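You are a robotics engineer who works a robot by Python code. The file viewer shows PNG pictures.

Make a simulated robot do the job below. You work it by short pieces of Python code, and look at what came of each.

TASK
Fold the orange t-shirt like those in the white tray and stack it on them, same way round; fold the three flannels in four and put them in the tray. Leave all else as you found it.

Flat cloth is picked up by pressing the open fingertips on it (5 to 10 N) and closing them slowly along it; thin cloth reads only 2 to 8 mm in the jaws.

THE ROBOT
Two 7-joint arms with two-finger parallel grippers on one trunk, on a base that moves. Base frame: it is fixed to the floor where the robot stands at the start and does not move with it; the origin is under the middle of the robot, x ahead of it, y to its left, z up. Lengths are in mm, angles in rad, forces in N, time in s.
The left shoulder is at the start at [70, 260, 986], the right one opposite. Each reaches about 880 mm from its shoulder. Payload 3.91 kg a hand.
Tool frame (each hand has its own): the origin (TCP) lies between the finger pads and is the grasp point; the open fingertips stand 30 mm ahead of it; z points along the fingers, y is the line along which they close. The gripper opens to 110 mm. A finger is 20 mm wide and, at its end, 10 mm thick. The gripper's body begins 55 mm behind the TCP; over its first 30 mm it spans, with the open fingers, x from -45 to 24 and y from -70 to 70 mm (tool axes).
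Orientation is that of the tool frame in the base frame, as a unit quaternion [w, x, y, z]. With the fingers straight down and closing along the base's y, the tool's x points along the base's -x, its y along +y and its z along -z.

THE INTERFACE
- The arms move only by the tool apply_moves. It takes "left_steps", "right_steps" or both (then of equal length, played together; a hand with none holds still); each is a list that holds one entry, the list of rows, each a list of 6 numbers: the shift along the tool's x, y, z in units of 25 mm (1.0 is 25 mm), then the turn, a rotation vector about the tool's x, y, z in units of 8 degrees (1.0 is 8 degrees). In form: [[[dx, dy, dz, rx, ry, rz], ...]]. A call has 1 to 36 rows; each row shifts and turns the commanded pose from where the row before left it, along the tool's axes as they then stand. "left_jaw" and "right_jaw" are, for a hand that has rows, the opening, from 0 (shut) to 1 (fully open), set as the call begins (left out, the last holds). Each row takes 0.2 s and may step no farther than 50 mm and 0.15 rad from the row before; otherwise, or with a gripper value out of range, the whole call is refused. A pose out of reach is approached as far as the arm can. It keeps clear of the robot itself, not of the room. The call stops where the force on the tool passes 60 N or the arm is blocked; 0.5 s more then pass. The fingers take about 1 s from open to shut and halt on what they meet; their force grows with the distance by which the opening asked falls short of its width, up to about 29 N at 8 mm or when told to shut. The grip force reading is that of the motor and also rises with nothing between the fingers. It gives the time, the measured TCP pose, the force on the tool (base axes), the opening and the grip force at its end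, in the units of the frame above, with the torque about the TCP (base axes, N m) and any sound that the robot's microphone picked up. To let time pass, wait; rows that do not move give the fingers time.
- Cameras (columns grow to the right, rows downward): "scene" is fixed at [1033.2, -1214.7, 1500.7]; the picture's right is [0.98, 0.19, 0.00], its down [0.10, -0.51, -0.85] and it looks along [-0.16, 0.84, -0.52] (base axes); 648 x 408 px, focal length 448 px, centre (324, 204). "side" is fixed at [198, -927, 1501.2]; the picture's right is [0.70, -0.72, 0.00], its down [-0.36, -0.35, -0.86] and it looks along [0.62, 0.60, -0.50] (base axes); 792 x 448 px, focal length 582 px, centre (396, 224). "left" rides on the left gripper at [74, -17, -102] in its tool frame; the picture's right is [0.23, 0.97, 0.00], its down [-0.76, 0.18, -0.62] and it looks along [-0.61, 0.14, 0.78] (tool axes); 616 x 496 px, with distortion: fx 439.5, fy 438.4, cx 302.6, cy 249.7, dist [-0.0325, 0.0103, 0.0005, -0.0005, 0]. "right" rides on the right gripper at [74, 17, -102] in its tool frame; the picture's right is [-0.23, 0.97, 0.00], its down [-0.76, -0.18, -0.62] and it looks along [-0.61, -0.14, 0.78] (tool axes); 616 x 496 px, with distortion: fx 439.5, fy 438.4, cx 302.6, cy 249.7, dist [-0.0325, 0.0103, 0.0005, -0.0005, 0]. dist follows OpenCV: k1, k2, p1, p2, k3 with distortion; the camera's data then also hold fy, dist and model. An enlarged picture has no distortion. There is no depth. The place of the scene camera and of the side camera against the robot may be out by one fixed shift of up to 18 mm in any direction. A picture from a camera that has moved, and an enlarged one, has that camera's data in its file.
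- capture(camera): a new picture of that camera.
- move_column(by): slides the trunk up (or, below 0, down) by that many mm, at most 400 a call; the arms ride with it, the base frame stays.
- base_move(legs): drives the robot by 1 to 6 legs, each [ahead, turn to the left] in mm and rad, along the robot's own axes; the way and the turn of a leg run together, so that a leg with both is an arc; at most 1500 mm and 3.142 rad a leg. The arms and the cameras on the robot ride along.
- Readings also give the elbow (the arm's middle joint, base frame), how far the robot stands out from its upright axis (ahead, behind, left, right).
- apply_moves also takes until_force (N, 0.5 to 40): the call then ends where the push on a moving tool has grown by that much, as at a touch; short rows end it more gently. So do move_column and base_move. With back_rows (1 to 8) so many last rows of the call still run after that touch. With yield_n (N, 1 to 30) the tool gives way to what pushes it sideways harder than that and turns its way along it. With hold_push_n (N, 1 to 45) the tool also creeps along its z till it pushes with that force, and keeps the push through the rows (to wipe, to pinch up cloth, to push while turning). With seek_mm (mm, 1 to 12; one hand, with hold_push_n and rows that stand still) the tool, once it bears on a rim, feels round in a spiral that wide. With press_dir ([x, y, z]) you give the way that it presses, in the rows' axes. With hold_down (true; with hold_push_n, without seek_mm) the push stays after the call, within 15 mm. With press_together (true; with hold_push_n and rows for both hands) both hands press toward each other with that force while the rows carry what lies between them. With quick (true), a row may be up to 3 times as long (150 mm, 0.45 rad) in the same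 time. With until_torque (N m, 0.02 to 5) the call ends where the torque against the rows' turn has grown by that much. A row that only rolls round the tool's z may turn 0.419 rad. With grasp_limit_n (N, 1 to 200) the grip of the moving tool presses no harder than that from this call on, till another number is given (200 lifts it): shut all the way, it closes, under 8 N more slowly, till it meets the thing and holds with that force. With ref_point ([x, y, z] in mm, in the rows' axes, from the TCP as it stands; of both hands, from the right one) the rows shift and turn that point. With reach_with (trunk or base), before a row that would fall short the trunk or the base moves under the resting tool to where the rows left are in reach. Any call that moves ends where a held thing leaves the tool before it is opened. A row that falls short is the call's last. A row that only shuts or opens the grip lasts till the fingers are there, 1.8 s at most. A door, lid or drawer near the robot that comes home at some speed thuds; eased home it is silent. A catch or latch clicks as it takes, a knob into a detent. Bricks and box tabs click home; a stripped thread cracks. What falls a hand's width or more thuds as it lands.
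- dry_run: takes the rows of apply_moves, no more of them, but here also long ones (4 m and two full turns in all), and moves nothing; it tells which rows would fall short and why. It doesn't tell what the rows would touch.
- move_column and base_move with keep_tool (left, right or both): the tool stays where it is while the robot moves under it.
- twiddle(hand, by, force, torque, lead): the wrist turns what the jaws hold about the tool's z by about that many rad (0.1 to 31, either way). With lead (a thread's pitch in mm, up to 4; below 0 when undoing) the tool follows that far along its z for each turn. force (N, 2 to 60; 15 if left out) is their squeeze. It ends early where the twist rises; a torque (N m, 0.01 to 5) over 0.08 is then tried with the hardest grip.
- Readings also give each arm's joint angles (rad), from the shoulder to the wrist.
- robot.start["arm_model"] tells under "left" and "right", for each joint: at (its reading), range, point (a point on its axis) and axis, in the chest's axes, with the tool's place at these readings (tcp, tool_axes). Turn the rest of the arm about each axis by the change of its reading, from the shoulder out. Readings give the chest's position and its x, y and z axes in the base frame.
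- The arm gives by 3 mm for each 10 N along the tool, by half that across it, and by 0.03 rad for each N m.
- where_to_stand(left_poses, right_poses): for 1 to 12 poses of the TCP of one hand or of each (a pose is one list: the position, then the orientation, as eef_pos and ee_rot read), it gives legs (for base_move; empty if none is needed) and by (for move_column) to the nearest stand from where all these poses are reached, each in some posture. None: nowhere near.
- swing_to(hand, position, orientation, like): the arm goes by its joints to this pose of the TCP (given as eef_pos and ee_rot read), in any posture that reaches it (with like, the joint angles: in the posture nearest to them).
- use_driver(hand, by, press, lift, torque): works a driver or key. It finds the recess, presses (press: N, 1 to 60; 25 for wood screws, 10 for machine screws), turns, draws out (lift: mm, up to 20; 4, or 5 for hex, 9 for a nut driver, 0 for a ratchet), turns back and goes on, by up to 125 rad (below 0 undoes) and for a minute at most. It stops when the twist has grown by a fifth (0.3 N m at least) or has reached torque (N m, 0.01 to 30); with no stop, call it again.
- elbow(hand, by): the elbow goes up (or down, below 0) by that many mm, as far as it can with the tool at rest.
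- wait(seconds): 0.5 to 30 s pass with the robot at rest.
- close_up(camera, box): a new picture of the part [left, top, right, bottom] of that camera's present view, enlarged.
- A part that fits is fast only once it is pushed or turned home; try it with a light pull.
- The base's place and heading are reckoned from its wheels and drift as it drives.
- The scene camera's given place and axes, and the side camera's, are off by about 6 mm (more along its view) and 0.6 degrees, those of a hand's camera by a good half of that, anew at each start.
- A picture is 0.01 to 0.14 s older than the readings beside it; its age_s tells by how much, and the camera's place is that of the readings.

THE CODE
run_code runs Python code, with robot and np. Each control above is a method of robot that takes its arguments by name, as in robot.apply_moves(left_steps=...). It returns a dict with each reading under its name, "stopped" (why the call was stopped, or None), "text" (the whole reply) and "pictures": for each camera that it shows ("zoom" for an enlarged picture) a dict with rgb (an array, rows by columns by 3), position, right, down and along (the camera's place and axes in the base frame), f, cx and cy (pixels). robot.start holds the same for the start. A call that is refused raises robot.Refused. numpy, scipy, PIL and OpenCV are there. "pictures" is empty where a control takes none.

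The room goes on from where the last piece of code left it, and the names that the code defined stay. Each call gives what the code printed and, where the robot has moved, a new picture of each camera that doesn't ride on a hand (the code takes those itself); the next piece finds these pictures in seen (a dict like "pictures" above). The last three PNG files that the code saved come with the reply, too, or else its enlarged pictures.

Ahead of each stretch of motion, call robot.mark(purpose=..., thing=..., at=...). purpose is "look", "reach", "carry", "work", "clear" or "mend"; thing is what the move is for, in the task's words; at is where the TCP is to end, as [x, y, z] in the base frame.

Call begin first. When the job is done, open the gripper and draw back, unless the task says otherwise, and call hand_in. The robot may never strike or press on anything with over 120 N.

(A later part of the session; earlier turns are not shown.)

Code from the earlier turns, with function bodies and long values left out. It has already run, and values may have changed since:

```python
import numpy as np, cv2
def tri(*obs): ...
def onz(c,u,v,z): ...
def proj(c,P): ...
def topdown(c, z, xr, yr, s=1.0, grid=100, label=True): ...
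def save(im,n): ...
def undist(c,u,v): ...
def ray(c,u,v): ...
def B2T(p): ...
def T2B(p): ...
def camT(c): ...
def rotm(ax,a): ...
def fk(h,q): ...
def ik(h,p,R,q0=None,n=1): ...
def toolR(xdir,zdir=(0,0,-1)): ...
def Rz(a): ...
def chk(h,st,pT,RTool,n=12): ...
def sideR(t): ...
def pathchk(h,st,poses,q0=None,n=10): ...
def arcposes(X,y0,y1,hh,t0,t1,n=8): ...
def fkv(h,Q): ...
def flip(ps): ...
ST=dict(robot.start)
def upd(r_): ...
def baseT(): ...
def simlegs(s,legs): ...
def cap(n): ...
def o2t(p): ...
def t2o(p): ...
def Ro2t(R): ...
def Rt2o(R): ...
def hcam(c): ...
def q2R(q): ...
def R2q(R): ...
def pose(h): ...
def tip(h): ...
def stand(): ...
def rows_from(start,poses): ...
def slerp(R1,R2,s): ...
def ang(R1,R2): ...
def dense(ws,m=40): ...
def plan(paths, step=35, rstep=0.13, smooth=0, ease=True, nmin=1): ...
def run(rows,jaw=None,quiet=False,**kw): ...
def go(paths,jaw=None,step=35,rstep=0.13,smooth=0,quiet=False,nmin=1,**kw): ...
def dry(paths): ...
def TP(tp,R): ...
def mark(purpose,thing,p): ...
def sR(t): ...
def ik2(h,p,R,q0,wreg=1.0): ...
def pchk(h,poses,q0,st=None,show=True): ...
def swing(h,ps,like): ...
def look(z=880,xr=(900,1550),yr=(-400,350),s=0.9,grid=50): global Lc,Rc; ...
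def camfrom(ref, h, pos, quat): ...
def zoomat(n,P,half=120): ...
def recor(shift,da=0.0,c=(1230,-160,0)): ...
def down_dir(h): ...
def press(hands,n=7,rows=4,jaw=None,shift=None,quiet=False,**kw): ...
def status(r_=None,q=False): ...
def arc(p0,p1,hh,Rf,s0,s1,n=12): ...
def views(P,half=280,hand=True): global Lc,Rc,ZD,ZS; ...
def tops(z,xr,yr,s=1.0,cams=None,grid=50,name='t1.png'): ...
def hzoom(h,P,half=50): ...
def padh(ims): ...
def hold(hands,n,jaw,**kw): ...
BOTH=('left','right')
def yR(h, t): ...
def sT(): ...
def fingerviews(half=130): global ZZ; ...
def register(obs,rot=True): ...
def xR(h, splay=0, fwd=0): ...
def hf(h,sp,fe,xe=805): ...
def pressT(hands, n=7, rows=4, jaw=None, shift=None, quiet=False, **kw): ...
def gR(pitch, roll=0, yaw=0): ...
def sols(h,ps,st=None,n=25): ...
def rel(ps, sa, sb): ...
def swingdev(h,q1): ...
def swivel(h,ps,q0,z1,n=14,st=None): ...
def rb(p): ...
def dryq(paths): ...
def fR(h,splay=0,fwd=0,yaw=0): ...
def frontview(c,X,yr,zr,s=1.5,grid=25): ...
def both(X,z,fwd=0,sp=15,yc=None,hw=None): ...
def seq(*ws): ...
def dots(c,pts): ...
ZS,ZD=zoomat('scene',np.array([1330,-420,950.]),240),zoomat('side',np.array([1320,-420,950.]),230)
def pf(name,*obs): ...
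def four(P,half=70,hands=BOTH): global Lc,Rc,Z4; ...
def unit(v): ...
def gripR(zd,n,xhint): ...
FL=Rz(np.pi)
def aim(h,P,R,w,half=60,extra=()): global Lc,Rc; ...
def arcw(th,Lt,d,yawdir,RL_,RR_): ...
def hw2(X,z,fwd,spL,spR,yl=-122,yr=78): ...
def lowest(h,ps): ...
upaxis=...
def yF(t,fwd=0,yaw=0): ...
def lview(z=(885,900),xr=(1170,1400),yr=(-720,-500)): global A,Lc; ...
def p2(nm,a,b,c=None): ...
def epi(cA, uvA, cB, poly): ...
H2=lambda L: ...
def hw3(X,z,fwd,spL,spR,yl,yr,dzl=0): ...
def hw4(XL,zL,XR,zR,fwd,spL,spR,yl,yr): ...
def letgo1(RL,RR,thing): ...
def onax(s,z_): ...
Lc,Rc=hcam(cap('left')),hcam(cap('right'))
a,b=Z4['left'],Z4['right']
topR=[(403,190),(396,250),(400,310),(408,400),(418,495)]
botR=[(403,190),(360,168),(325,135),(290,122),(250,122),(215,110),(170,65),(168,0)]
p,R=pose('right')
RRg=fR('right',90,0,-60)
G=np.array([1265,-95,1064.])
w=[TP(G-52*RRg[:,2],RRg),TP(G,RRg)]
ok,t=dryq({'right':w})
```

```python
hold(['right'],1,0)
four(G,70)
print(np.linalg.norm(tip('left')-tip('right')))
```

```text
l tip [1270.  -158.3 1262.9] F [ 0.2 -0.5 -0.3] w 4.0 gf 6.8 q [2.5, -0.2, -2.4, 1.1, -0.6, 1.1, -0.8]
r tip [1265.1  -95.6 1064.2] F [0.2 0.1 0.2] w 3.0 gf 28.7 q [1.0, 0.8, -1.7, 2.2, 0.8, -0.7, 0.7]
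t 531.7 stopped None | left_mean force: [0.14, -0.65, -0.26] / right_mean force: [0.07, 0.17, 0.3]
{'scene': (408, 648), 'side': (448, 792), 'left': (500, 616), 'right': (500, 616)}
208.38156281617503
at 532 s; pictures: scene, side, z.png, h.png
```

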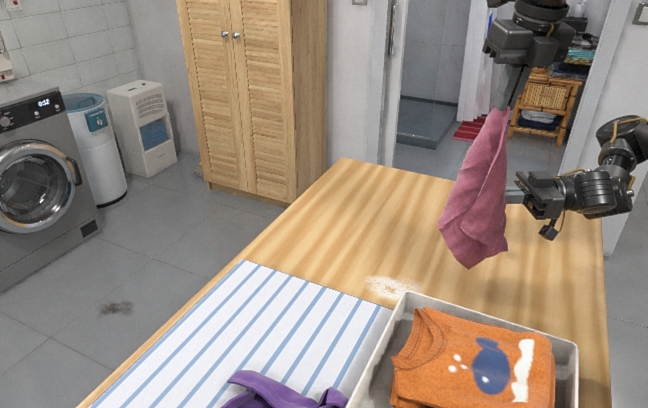

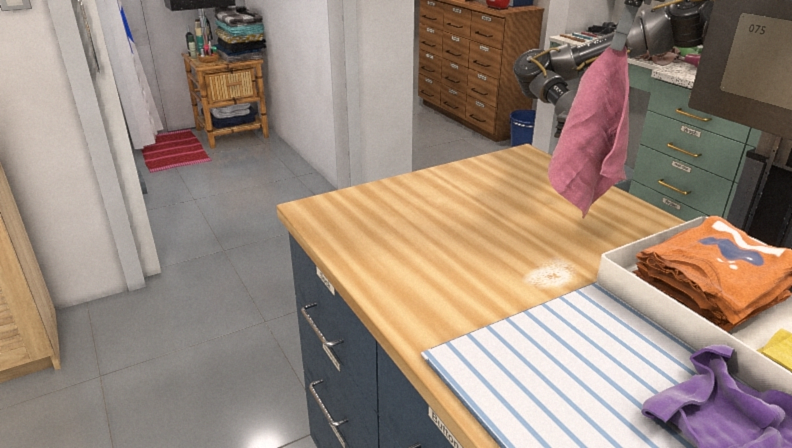

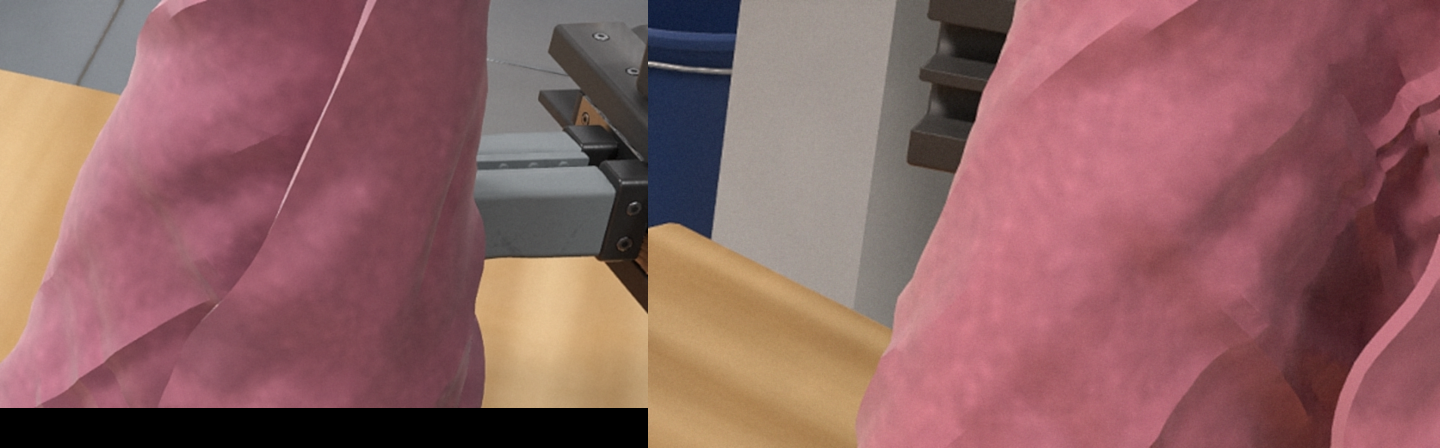

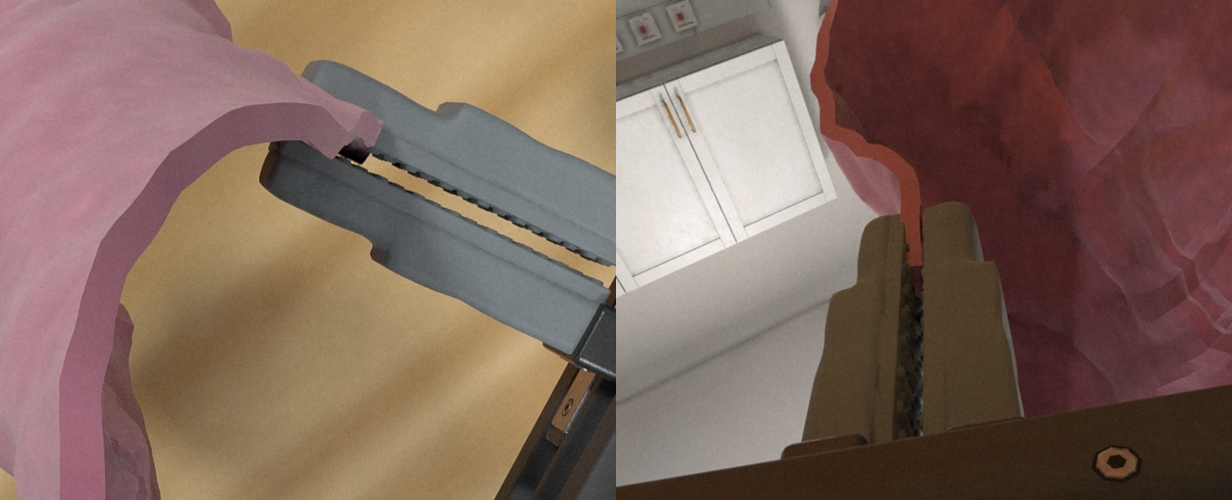

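```python
FLIP=FL
RLs=fR('left',42,0)@FL;RRs=fR('right',38,0);RLa=pose('left')[1];RRa=pose('right')[1]
ws=[arcw(36,[1285,-148,1250],208,0,slerp(RLa,RLs,0.35),slerp(RRa,RRs,0.3)),
    arcw(63,[1310,-130,1220],211,0,slerp(RLa,RLs,0.7),slerp(RRa,RRs,0.65)),
    arcw(90,[1335,-112,1160],214,0,RLs,RRs)]
pchk('right',[w['right'] for w in ws],ST['right_joint angles']);pchk('left',[w['left'] for w in ws],ST['left_joint angles'])
ok,t=dryq(seq(*ws));print(t)
if ok:
    mark('work','pink flannel',ws[-1]['right'][0])
    go(seq(*ws),jaw=0,step=22,rstep=0.1,smooth=3)
    views(np.array([1335,0,1040.]),260)
```

```text
right [1305   -5 1090] 0.0 [ 1.45  1.14 -1.72  2.23 -0.04 -0.32  1.34] elbow [1591  387 1201]
right [1321   81 1141] 0.0 [ 1.83  1.23 -1.68  2.   -0.68  0.38  1.34] elbow [1624  403 1264]
right [1335  120 1184] 0.0 [ 2.3   0.97 -2.12  1.69 -1.02  0.88  0.97] elbow [1589  353 1373]
left [1289 -158 1278] 0.0 [ 2.4  -0.01 -2.05  1.3  -0.81  0.83 -1.06] elbow [1515 -432 1496]
left [1313 -146 1245] 0.0 [ 2.29  0.15 -1.96  1.54 -0.62  0.63 -1.13] elbow [1489 -493 1468]
left [1335 -132 1182] 0.0 [ 2.13  0.23 -1.95  1.7  -0.44  0.45 -1.3 ] elbow [1457 -524 1416]
every row is in reach
l tip [1335.3 -112.8 1159.9] F [1.1 0.4 0.2] w 4.0 gf 6.0 q [2.2, 0.2, -2.1, 1.7, -0.2, 0.5, -1.2]
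r tip [1335.2  102.1 1160. ] F [ 0.3 -0.4  0.2] w 3.0 gf 29.1 q [2.2, 1.0, -1.9, 1.7, -1.2, 0.8, 0.9]
t 535.4 stopped None
at 536 s; pictures: scene, side, z.png, h.png
```

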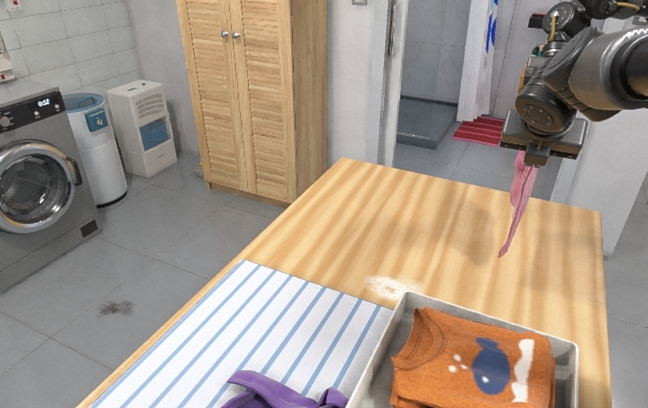

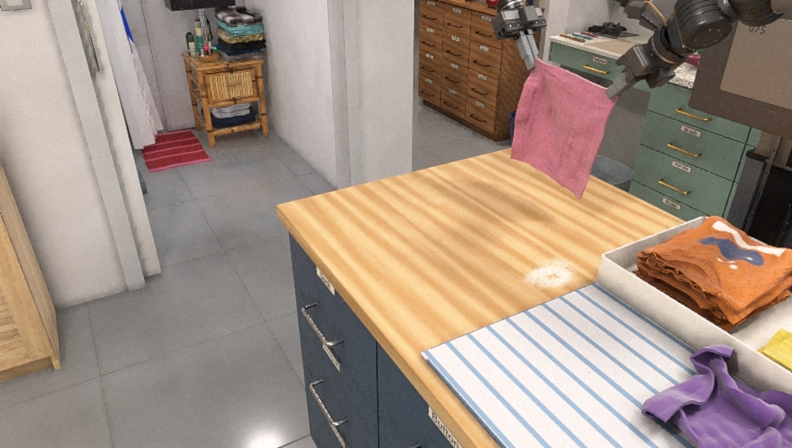

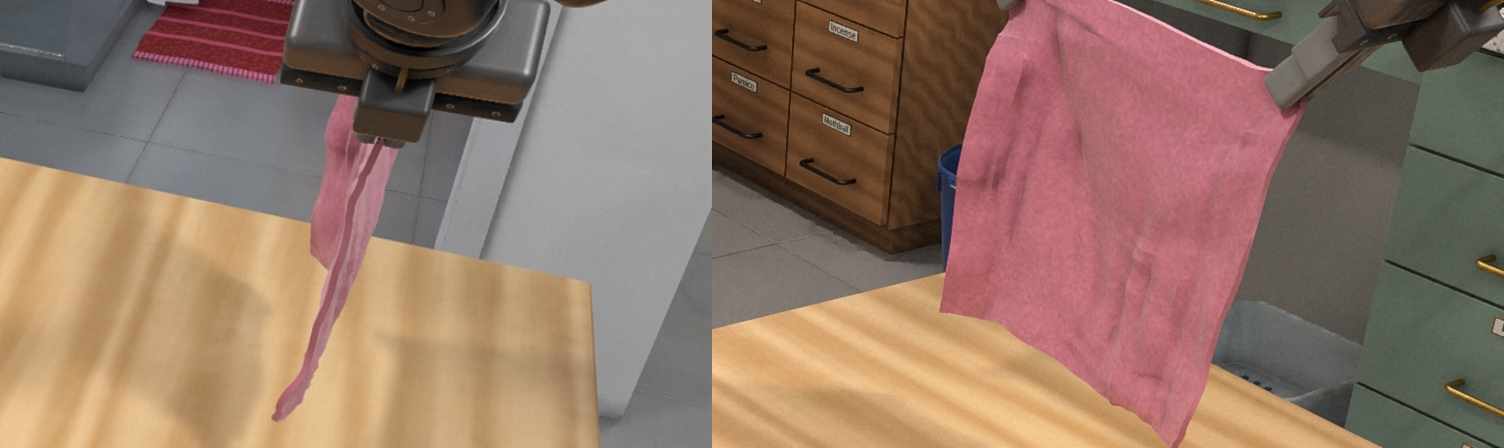

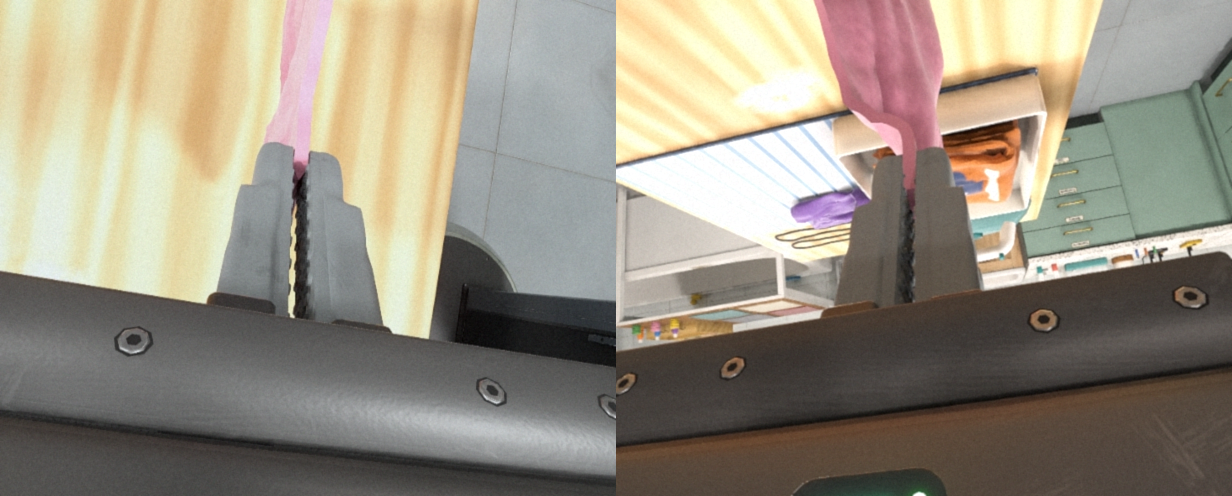

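```python
views(np.array([1335,0,1010.]),280,hand=False)
k=648/712
```

```text
at 536 s; pictures: z.png
```

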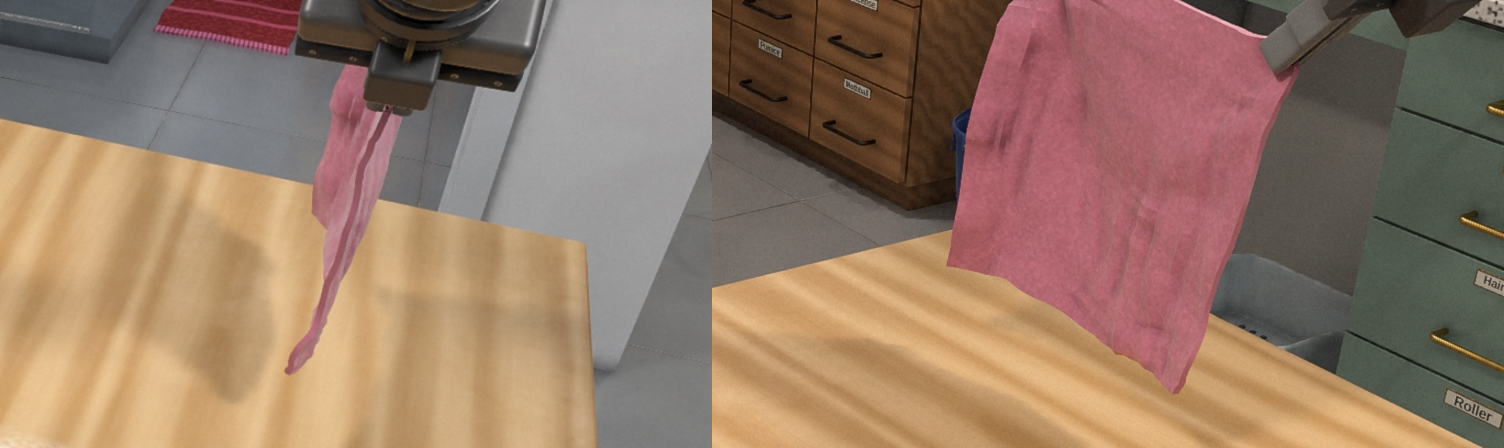

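```python
c1=pf('lowL',(ZS,288*k,374*k),(ZD,1176-712,393))
c2=pf('lowR',(ZS,313*k,214*k),(ZD,947-712,264))
print(np.linalg.norm(c1-c2))
for sp in (42,35):
    print(lowest('left',hw3(1330,892,41,sp,38,-112,102)['left']))
```

```text
lowL [1316.  -98.  933.] [2.5, 2.5]
lowR [1303.  119.  944.] [1.8, 1.8]
217.612777704906
(array([1405., -202.,  871.]), np.float64(-222.0))
(array([1412., -198.,  879.]), np.float64(-215.0))
at 536 s; pictures: none, as the robot has not moved
```

```python
for sp in (40,34,28,22):
    for fw in (32,36,41):
        w=hw3(1330,892,fw,sp,sp,-112,102)
        print(sp,fw,lowest('left',w['left'])[0],lowest('right',w['right'])[0])
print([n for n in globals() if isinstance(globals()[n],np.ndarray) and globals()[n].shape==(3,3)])
def angs(h,R):
    z=R[:,2];y=R[:,1]
    return round(np.degrees(np.arcsin(abs(z[1]))),1),round(np.degrees(np.arctan2(-z[0],-z[2])),1)
for n in [n for n in globals() if isinstance(globals()[n],np.ndarray) and globals()[n].shape==(3,3)]:
    print(n,angs('x',globals()[n]))
```

```text
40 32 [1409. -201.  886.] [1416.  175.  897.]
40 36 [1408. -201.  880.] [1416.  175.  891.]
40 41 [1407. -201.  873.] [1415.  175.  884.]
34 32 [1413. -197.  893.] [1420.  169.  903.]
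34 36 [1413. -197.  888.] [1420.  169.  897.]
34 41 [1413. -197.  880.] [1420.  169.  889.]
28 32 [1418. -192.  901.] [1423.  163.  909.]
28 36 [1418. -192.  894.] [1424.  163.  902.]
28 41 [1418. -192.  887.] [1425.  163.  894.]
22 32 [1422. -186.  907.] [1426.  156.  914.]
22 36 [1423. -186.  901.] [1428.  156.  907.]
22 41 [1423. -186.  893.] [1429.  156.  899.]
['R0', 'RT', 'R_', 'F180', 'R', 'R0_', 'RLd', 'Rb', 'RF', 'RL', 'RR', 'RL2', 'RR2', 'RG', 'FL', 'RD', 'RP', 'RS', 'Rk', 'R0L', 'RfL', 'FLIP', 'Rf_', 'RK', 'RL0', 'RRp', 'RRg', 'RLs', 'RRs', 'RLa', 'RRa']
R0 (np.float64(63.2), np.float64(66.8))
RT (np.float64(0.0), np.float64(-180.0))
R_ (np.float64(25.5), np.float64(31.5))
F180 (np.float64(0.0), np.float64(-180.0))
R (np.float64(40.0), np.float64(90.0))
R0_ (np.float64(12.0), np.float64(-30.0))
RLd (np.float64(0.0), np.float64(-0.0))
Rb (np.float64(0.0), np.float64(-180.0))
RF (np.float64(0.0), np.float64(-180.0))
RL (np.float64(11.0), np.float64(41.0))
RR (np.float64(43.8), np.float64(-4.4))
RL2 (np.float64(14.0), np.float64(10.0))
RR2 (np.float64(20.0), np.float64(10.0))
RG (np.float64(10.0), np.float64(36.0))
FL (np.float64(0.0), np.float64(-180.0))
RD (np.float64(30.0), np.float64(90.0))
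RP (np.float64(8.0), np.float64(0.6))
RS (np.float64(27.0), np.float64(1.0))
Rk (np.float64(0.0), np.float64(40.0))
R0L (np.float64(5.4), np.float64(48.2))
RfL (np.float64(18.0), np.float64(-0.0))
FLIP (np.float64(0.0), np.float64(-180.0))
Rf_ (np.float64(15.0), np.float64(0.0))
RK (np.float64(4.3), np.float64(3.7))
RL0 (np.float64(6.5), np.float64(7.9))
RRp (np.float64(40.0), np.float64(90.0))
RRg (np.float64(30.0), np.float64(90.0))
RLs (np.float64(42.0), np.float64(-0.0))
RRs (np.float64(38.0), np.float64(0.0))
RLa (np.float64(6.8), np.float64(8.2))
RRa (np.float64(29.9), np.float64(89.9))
at 536 s; pictures: none, as the robot has not moved
```

```python
zc=1099;yl,yr=-113,103
W=[(1382,zc+16,0,42,38),(1345,zc-6,-2,42,38),(1305,zc-23,-4,42,38),(1262,zc-58,-8,42,38),(1218,zc-92,-6,41,37),(1230,zc-110,8,38,35),(1266,zc-137,22,33,31),(1290,938,30,29,28)]
ws=[hw3(*w_,yl,yr) for w_ in W]
ok,t=dryq(seq(*ws));print(t)
if ok:
    mark('work','pink flannel',ws[-1]['right'][0])
    go(seq(*ws),step=18,rstep=0.1,smooth=3)
    views(np.array([1280,0,900.]),200)
```

```text
every row is in reach
l tip [1289.9 -113.1  938. ] F [ 1.1 -0.4  0.6] w 4.0 gf 6.2 q [1.9, 0.0, -2.2, 1.8, -0.4, -0.4, -1.6]
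r tip [1289.6  103.4  937.7] F [0.  0.  0.1] w 3.0 gf 28.7 q [1.7, 1.1, -2.0, 2.0, -0.6, -0.0, 0.6]
t 541.5 stopped None
at 541 s; pictures: scene, side, z.png, h.png
```

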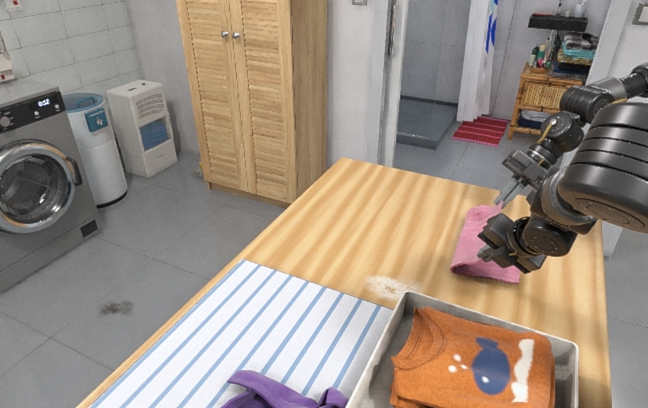

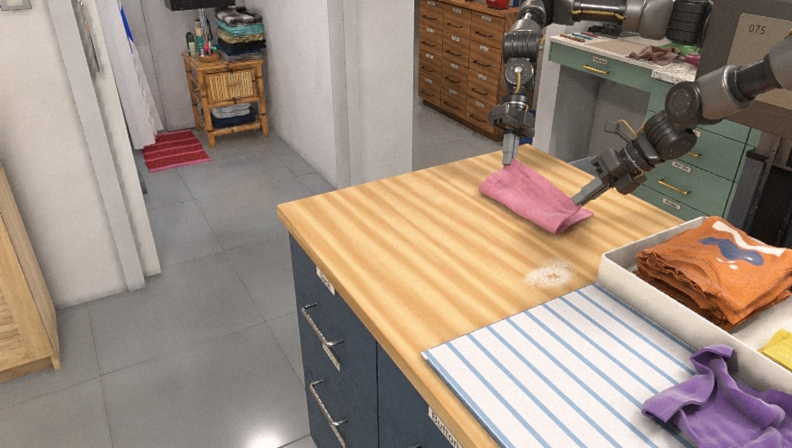

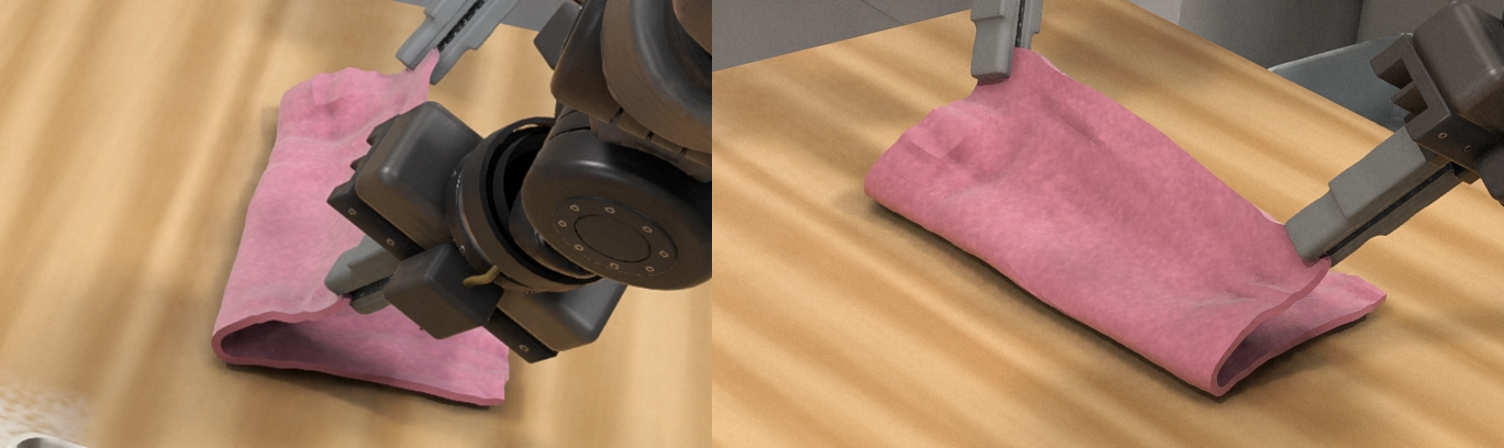

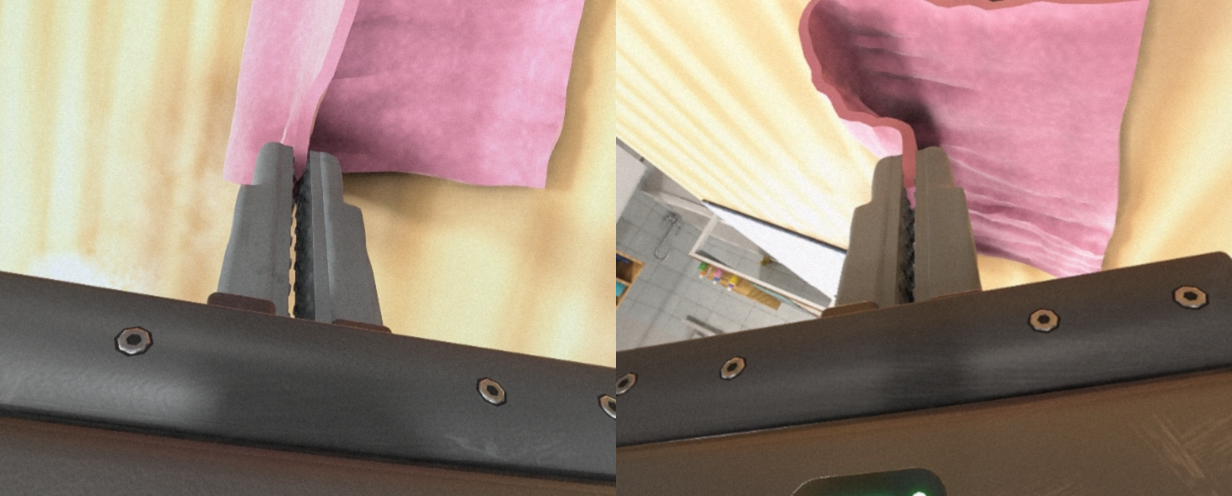

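```python
print('L corner',onz(Lc,545,188,880).round(0),onz(Rc,1101-616,272,880).round(0))
pf('Lc fixed',(ZS,503*k,401*k),(ZD,1386-712,296))
print('L side',[onz(Lc,u,v,880).round(0) for u,v in((450,180),(345,173))])
print('R corner',onz(Rc,1148-616,-2,880).round(0),'R side',onz(Rc,1000-616,0,880).round(0),onz(Rc,930-616,3,880).round(0))
print('edge',[onz(Lc,u,v,880).round(0) for u,v in((560,120),(570,70),(584,0))],[onz(Rc,u-616,v,880).round(0) for u,v in((1135,80),(1120,150),(1115,225))])
pf('crease L',(ZS,213*k,342*k),(ZD,1212-712,378))
print('crease R',onz(Rc,803-616,35,895).round(0),onz(ZD,866-712,183,895).round(0),onz(ZS,281*k,105*k,895).round(0))
pf('held L',(ZS,346*k,298*k),(ZD,1328-712,261))
pf('held R',(ZS,438*k,52*k),(ZD,1017-712,50))
```

```text
L corner [1368.  -97.  880.] [1366.  -70.  880.]
Lc fixed [1365. -102.  887.] [3.0, 3.0]
L side [array([1332., -100.,  880.]), array([1285., -105.,  880.])]
R corner [1343.  136.  880.] R side [1300.  130.  880.] [1274.  125.  880.]
edge [array([1367.,  -70.,  880.]), array([1366.,  -51.,  880.]), array([1364.,  -25.,  880.])] [array([1347.,  106.,  880.]), array([1350.,   66.,  880.]), array([1.361e+03, 1.000e+00, 8.800e+02])]
crease L [1232. -124.  892.] [2.0, 2.0]
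crease R [1222.  116.  895.] [1210.  102.  895.] [1219.  109.  895.]
held L [1288. -129.  941.] [3.4, 3.4]
held R [1296.   97.  955.] [3.0, 3.0]
at 541 s; pictures: none, as the robot has not moved
```

```python
def hw5(Lt,Rt,fwd,spL,spR,yaw):
    return {'left':TP(Lt,fR('left',spL,fwd,yaw)@FLIP),'right':TP(Rt,fR('right',spR,fwd,yaw))}
ws=[hw5([1330,-95,921],[1312,120,920],36,27,27,4),hw5([1358,-82,895],[1330,131,894],40,25,26,6)]
print([lowest(h,ws[-1][h])[0] for h in BOTH])
ok,t=dryq(seq(*ws));print(t)
if ok:
    mark('work','pink flannel',ws[-1]['right'][0])
    go(seq(*ws),step=14,rstep=0.1,smooth=3)
    views(np.array([1295,15,890.]),190)
```

```text
[array([1456., -149.,  894.]), array([1419.,  200.,  899.])]
every row is in reach
l tip [1357.9  -81.6  895.1] F [ 1.6 -0.8  0.7] w 4.0 gf 5.8 q [1.6, -0.2, -2.0, 1.9, -1.0, -0.9, -1.2]
r tip [1329.8  131.3  894. ] F [-0.4  0.2  0.4] w 3.0 gf 29.0 q [1.5, 1.3, -2.0, 2.0, -0.3, -0.1, 0.3]
t 543.5 stopped None
at 543 s; pictures: scene, side, z.png, h.png
```

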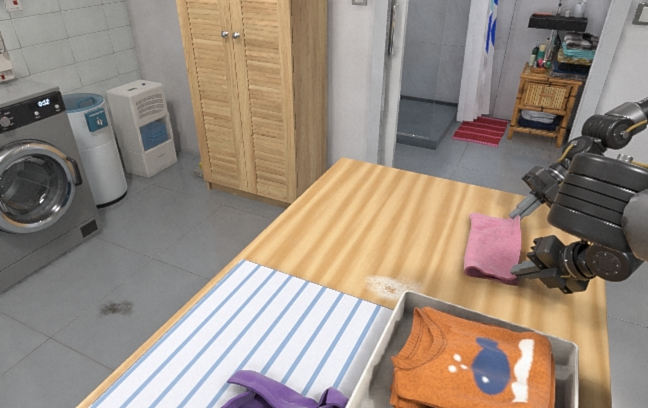

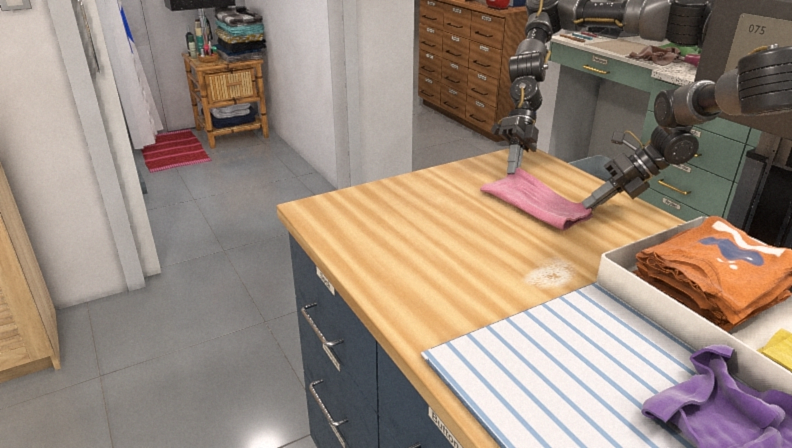

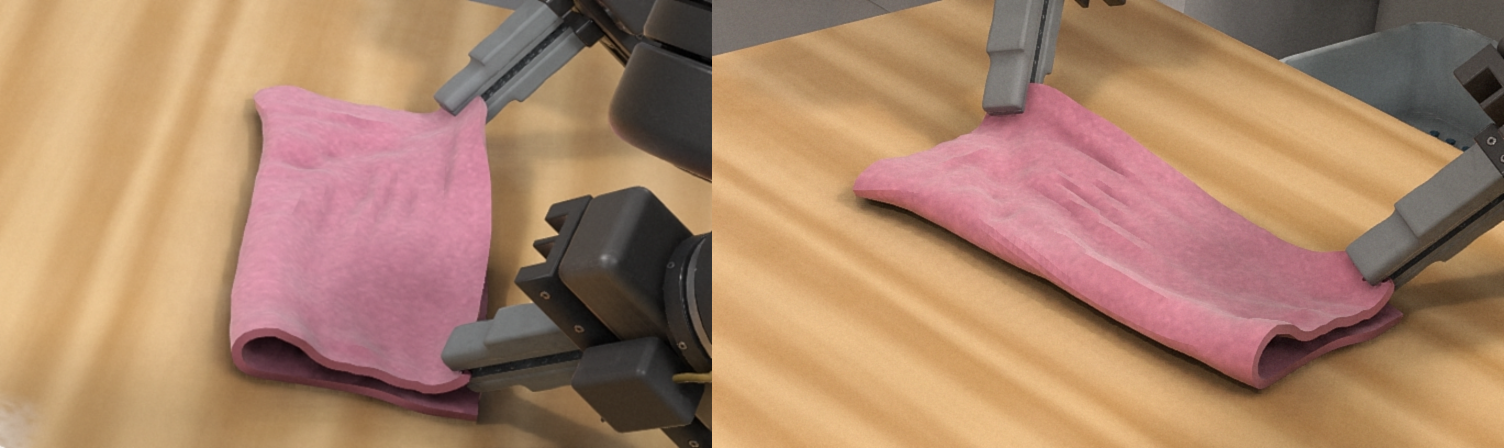

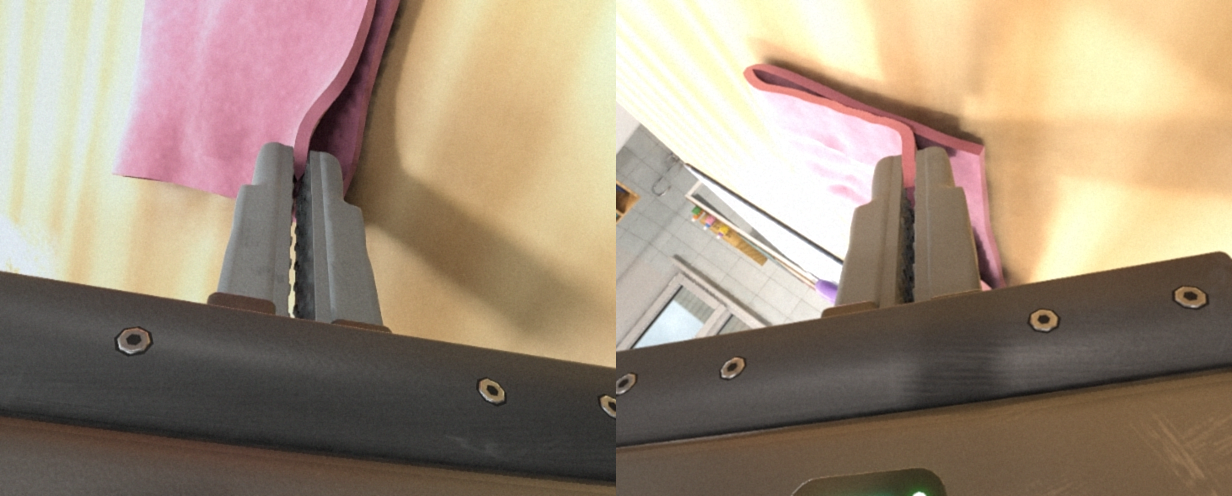

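```python
pf('Lc fixed',(ZS,478*k,419*k),(ZD,1402-712,316))
pf('held L',(ZS,468*k,377*k),(ZD,1393-712,285))
pf('crease L',(ZS,232*k,352*k),(ZD,1258-712,365))
pf('crease R',(ZS,256*k,95*k),(ZD,854-712,188),(Rc,746-616,75))
print('R corner',onz(Rc,982-616,150,880).round(0),onz(Rc,982-616,150,885).round(0))
```

```text
Lc fixed [1366. -101.  879.] [2.7, 2.7]
held L [1358.  -99.  898.] [3.7, 3.7]
crease L [1260. -118.  893.] [1.5, 1.5]
crease R [1227.  120.  883.] [3.4, 3.0, 0.6]
R corner [1347.  144.  880.] [1349.  153.  885.]
at 543 s; pictures: none, as the robot has not moved
```

```python
w=hw5([1361,-74,893],[1331,137,893],41,25,26,6)
go(seq(w),quiet=True)
RL,RR=w['left'][1],w['right'][1]
w3={h:TP(tip(h)+7*upaxis(R_),R_) for h,R_ in(('left',RL),('right',RR))}
mark('clear','pink flannel',TP([1350,60,975],RR)[0])
go(seq(w3),jaw=18,nmin=2,quiet=True)
w4={'left':TP(tip('left')+[26,-6,8],RL),'right':TP(tip('right')+[36,6,8],RR)}
w5={'left':TP([1375,-165,985],slerp(RL,yF(35),0.15)),'right':TP([1350,90,975],slerp(RR,yF(6,0,8),0.3))}
ok,t=dryq(seq(w4,w5));print(t)
if ok: go(seq(w4,w5),step=22,smooth=3)
views(np.array([1295,15,890.]),190)
```

```text
every row is in reach
l tip [1375.3 -164.9  985.2] F [ 1.5 -0.8  0.6] w 17.8 gf 0.0 q [1.8, -0.0, -1.9, 2.2, -1.2, -0.6, -0.8]
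r tip [1349.9   90.7  974.8] F [-0.4  0.4  0.3] w 17.8 gf 0.1 q [1.8, 1.2, -1.9, 2.1, -0.8, 0.0, 0.2]
t 547.3 stopped None
at 547 s; pictures: scene, side, z.png, h.png
```

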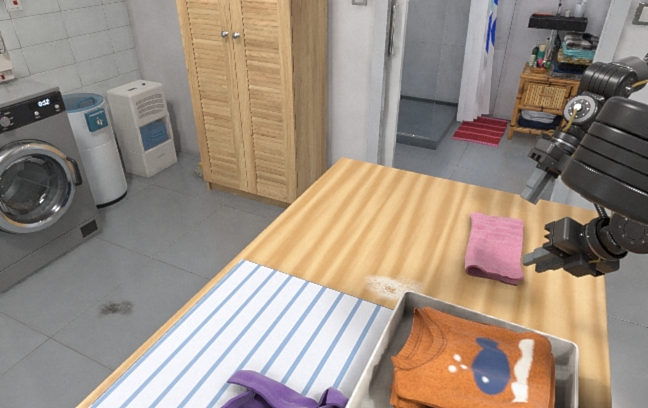

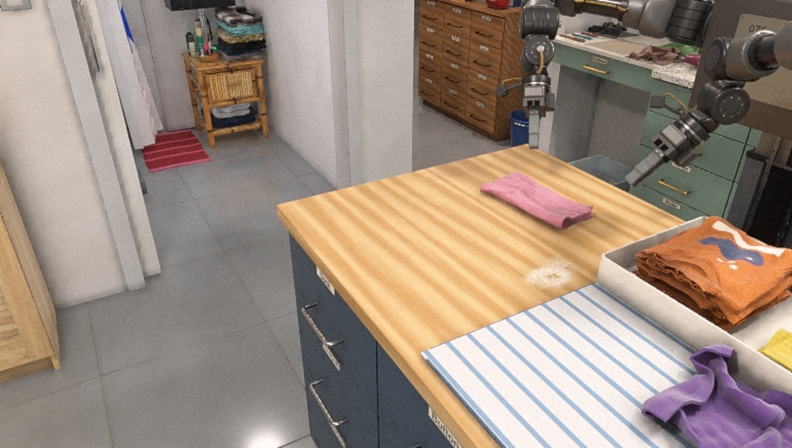

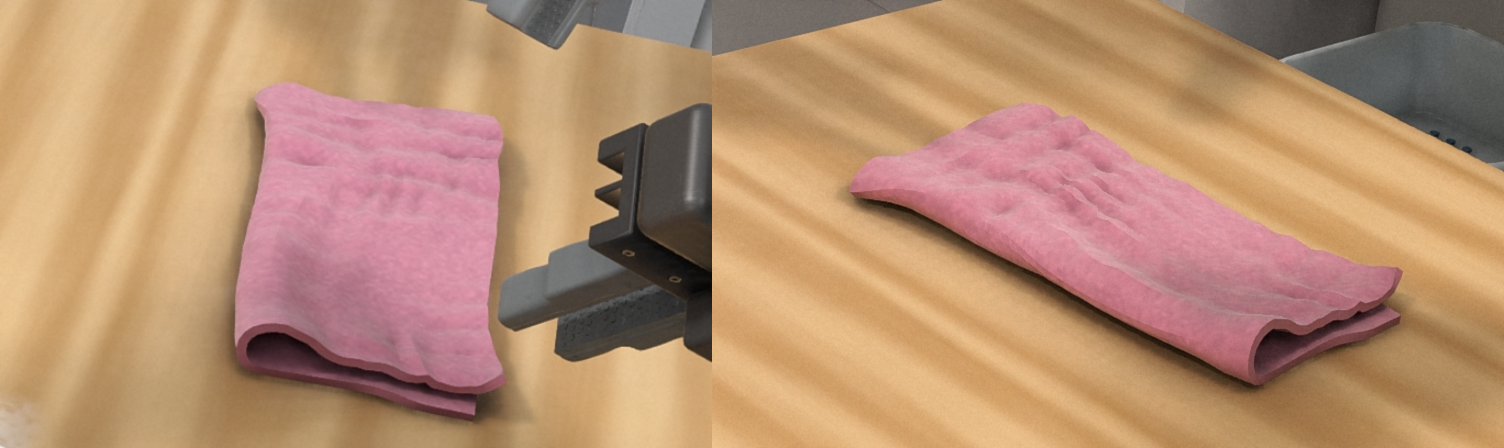

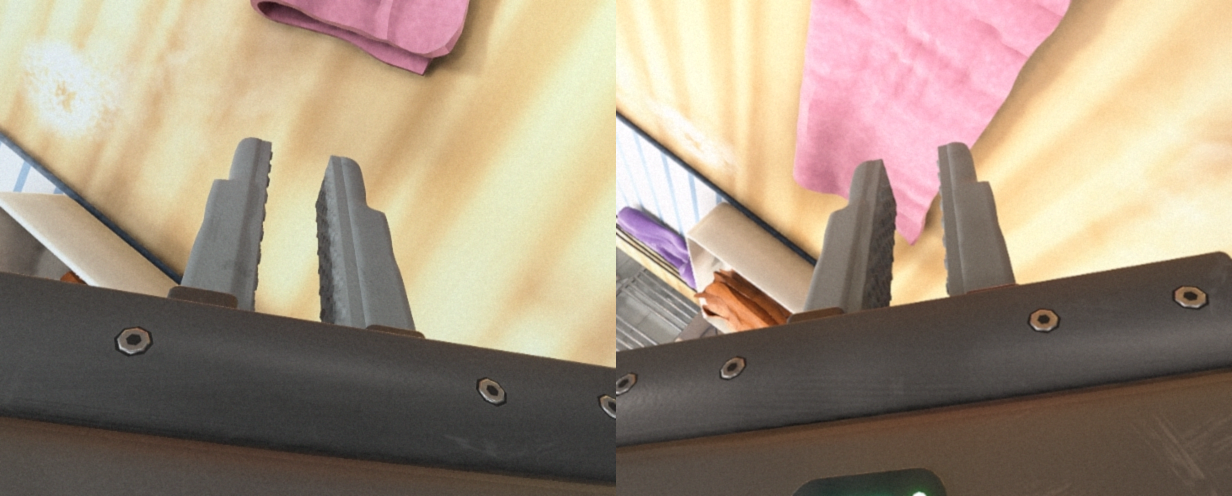

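```python
four(np.array([1315,-108,884.]),70,hands=['left'])
```

```text
{'scene': (408, 648), 'side': (448, 792), 'left': (500, 616)}
at 547 s; pictures: z.png, h.png
```

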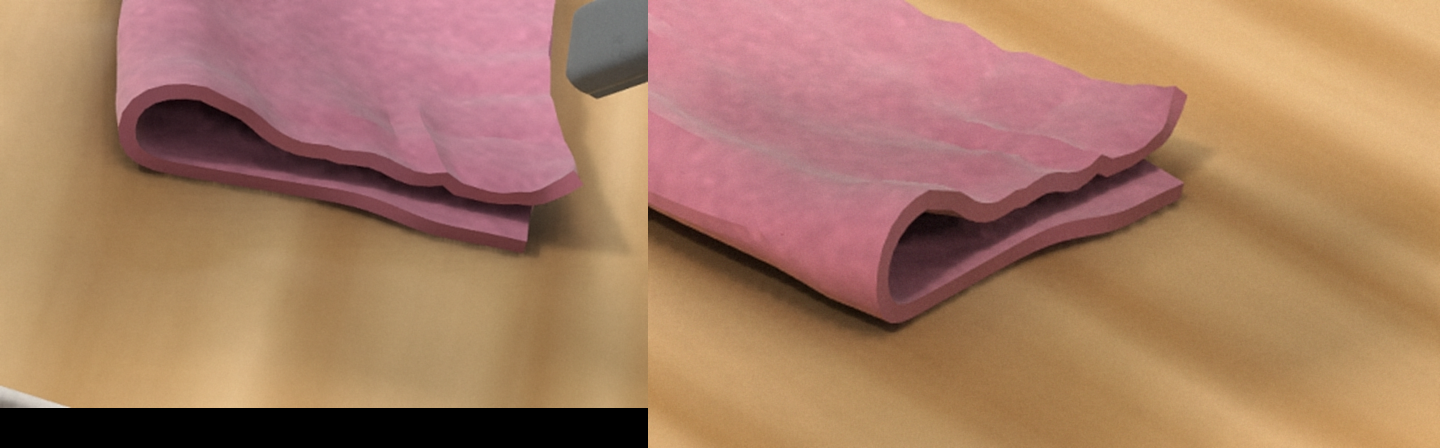

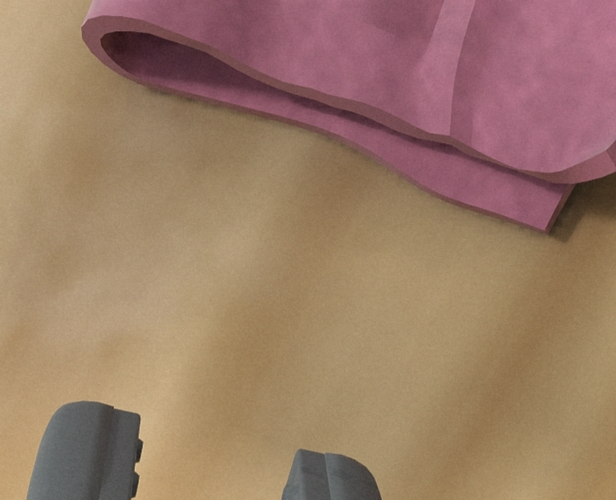

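```python
s_,d_,l_=Z4['scene'],Z4['side'],Z4['left']
pf('low corner',(s_,526,243),(d_,535,190));pf('low corner+L',(s_,526,243),(d_,535,190),(l_,548,229));print(onz(l_,548,229,880).round(1))
pf('notch',(s_,443,180),(d_,452,163));pf('notch+L',(s_,443,180),(d_,452,163),(l_,448,139))
pf('up corner',(s_,577,180),(d_,532,92))
lowS=[(140,162),(200,173),(270,186),(345,199),(375,208),(420,225),(470,236),(526,243)]
lowD=[(250,315),(300,290),(350,262),(400,238),(430,231),(470,224),(510,203),(535,190)]
upS=[(200,95),(250,122),(290,147),(330,152),(370,160),(410,178),(443,180),(470,192),(510,199),(550,195)]
upD=[(275,200),(305,200),(330,213),(360,200),(400,182),(430,180),(452,163),(465,165),(490,152),(520,128)]
for uv in lowS[1:-1]: print('low',epi(s_,uv,d_,lowD)[:2])
for uv in upS[1:-1]: print('up',epi(s_,uv,d_,upD)[:2])
print([onz(l_,u,v,881).round(1) for u,v in ((150,85),(250,110),(330,132),(390,165),(450,197))])
```

```text
low corner [1364. -101.  880.] [3.5, 3.5]
low corner+L [1365.  -98.  878.] [2.6, 5.1, 2.8]
[1364.5  -95.2  880. ]
notch [1341.  -97.  890.] [2.6, 2.6]
notch+L [1342.  -93.  889.] [1.5, 4.3, 3.0]
up corner [1372.  -90.  896.] [2.7, 2.7]
low (array([1284., -135.,  904.]), 0.0)
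low (array([1302., -152.,  919.]), 0.3)
low (array([1319., -137.,  908.]), 1.7)
low (array([1327., -132.,  904.]), 1.7)
low (array([1338., -123.,  895.]), 1.5)
low (array([1350., -113.,  888.]), 2.1)
up (array([1294., -152.,  936.]), 0.5)
up (array([1303.,  -91.,  886.]), 0.0)
up (array([1313., -137.,  923.]), 0.0)
up (array([1323., -129.,  917.]), 0.5)
up (array([1333., -121.,  910.]), 0.0)
up (array([1341., -115.,  906.]), 0.9)
up (array([1348., -109.,  901.]), 0.5)
up (array([1358., -101.,  895.]), 1.2)
[array([1269.2, -105.7,  881. ]), array([1294.2, -100.9,  881. ]), array([1313.3,  -97.6,  881. ]), array([1328.8,  -98.1,  881. ]), array([1343.7,  -98.3,  881. ])]
at 547 s; pictures: none, as the robot has not moved
```

```python
RP=yF(5.5,0,6)
Pg=np.array([1318,-75,884.])
RL1=yF(38)
ws=[{'left':TP([1395,-215,1020],slerp(pose('left')[1],RL1,0.45)),'right':TP([1335,25,975],slerp(pose('right')[1],RP,0.55))},
    {'left':TP([1405,-255,1040],slerp(pose('left')[1],RL1,0.9)),'right':TP(Pg+[0,6,55],RP)},
    {'left':TP([1405,-260,1040],RL1),'right':TP(Pg+[0,0,26],RP)}]
pchk('right',[w['right'] for w in ws],ST['right_joint angles']);pchk('left',[w['left'] for w in ws],ST['left_joint angles'])
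print([lowest('left',w['left']) for w in ws])
ok,t=dryq(seq(*ws));print(t)
if ok:
    mark('reach','pink flannel',TP(Pg,RP)[0])
    go(seq(*ws),jaw={'right':36,'left':50},step=28,smooth=3)
    four(Pg+[0,-15,0],60)
```

```text
right [1338   31 1004] 0.0 [ 1.97  0.68 -2.07  1.97 -1.02  0.17  0.03] elbow [1484  273 1334]
right [1318  -72  969] 0.0 [ 1.94  0.16 -2.18  1.7  -1.08  0.28 -0.18] elbow [1419   91 1346]
right [1318  -78  940] 0.0 [ 1.87  0.14 -2.18  1.67 -1.08  0.23 -0.19] elbow [1411   84 1322]
left [1403 -226 1047] 0.0 [ 1.91  0.3  -1.78  2.22 -1.02 -0.2  -0.42] elbow [1430 -547 1344]
left [1406 -272 1065] 0.0 [ 1.69  0.61 -1.51  2.17 -1.02  0.1  -0.08] elbow [1456 -654 1268]
left [1405 -278 1064] 0.0 [ 1.61  0.66 -1.44  2.15 -1.02  0.14  0.  ] elbow [1463 -670 1244]
[(array([1400., -324., 1068.]), np.float64(-335.0)), (array([1442., -365., 1066.]), np.float64(-382.0)), (array([1450., -367., 1064.]), np.float64(-386.0))]
every row is in reach
l tip [1404.  -260.9 1039.4] F [ 1.5 -0.   0.4] w 49.8 gf 0.1 q [1.7, 0.7, -1.6, 2.2, -0.9, 0.2, 0.0]
r tip [1317.4  -75.8  909.7] F [-0.1  0.1  0.3] w 36.0 gf 0.1 q [1.8, 0.2, -2.1, 1.6, -1.2, 0.2, -0.2]
t 550.6 stopped None
left -32 is not a number from 0 to 496
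{'scene': (408, 648), 'side': (448, 792), 'right': (500, 616)}
at 551 s; pictures: scene, side, z.png, h.png
```

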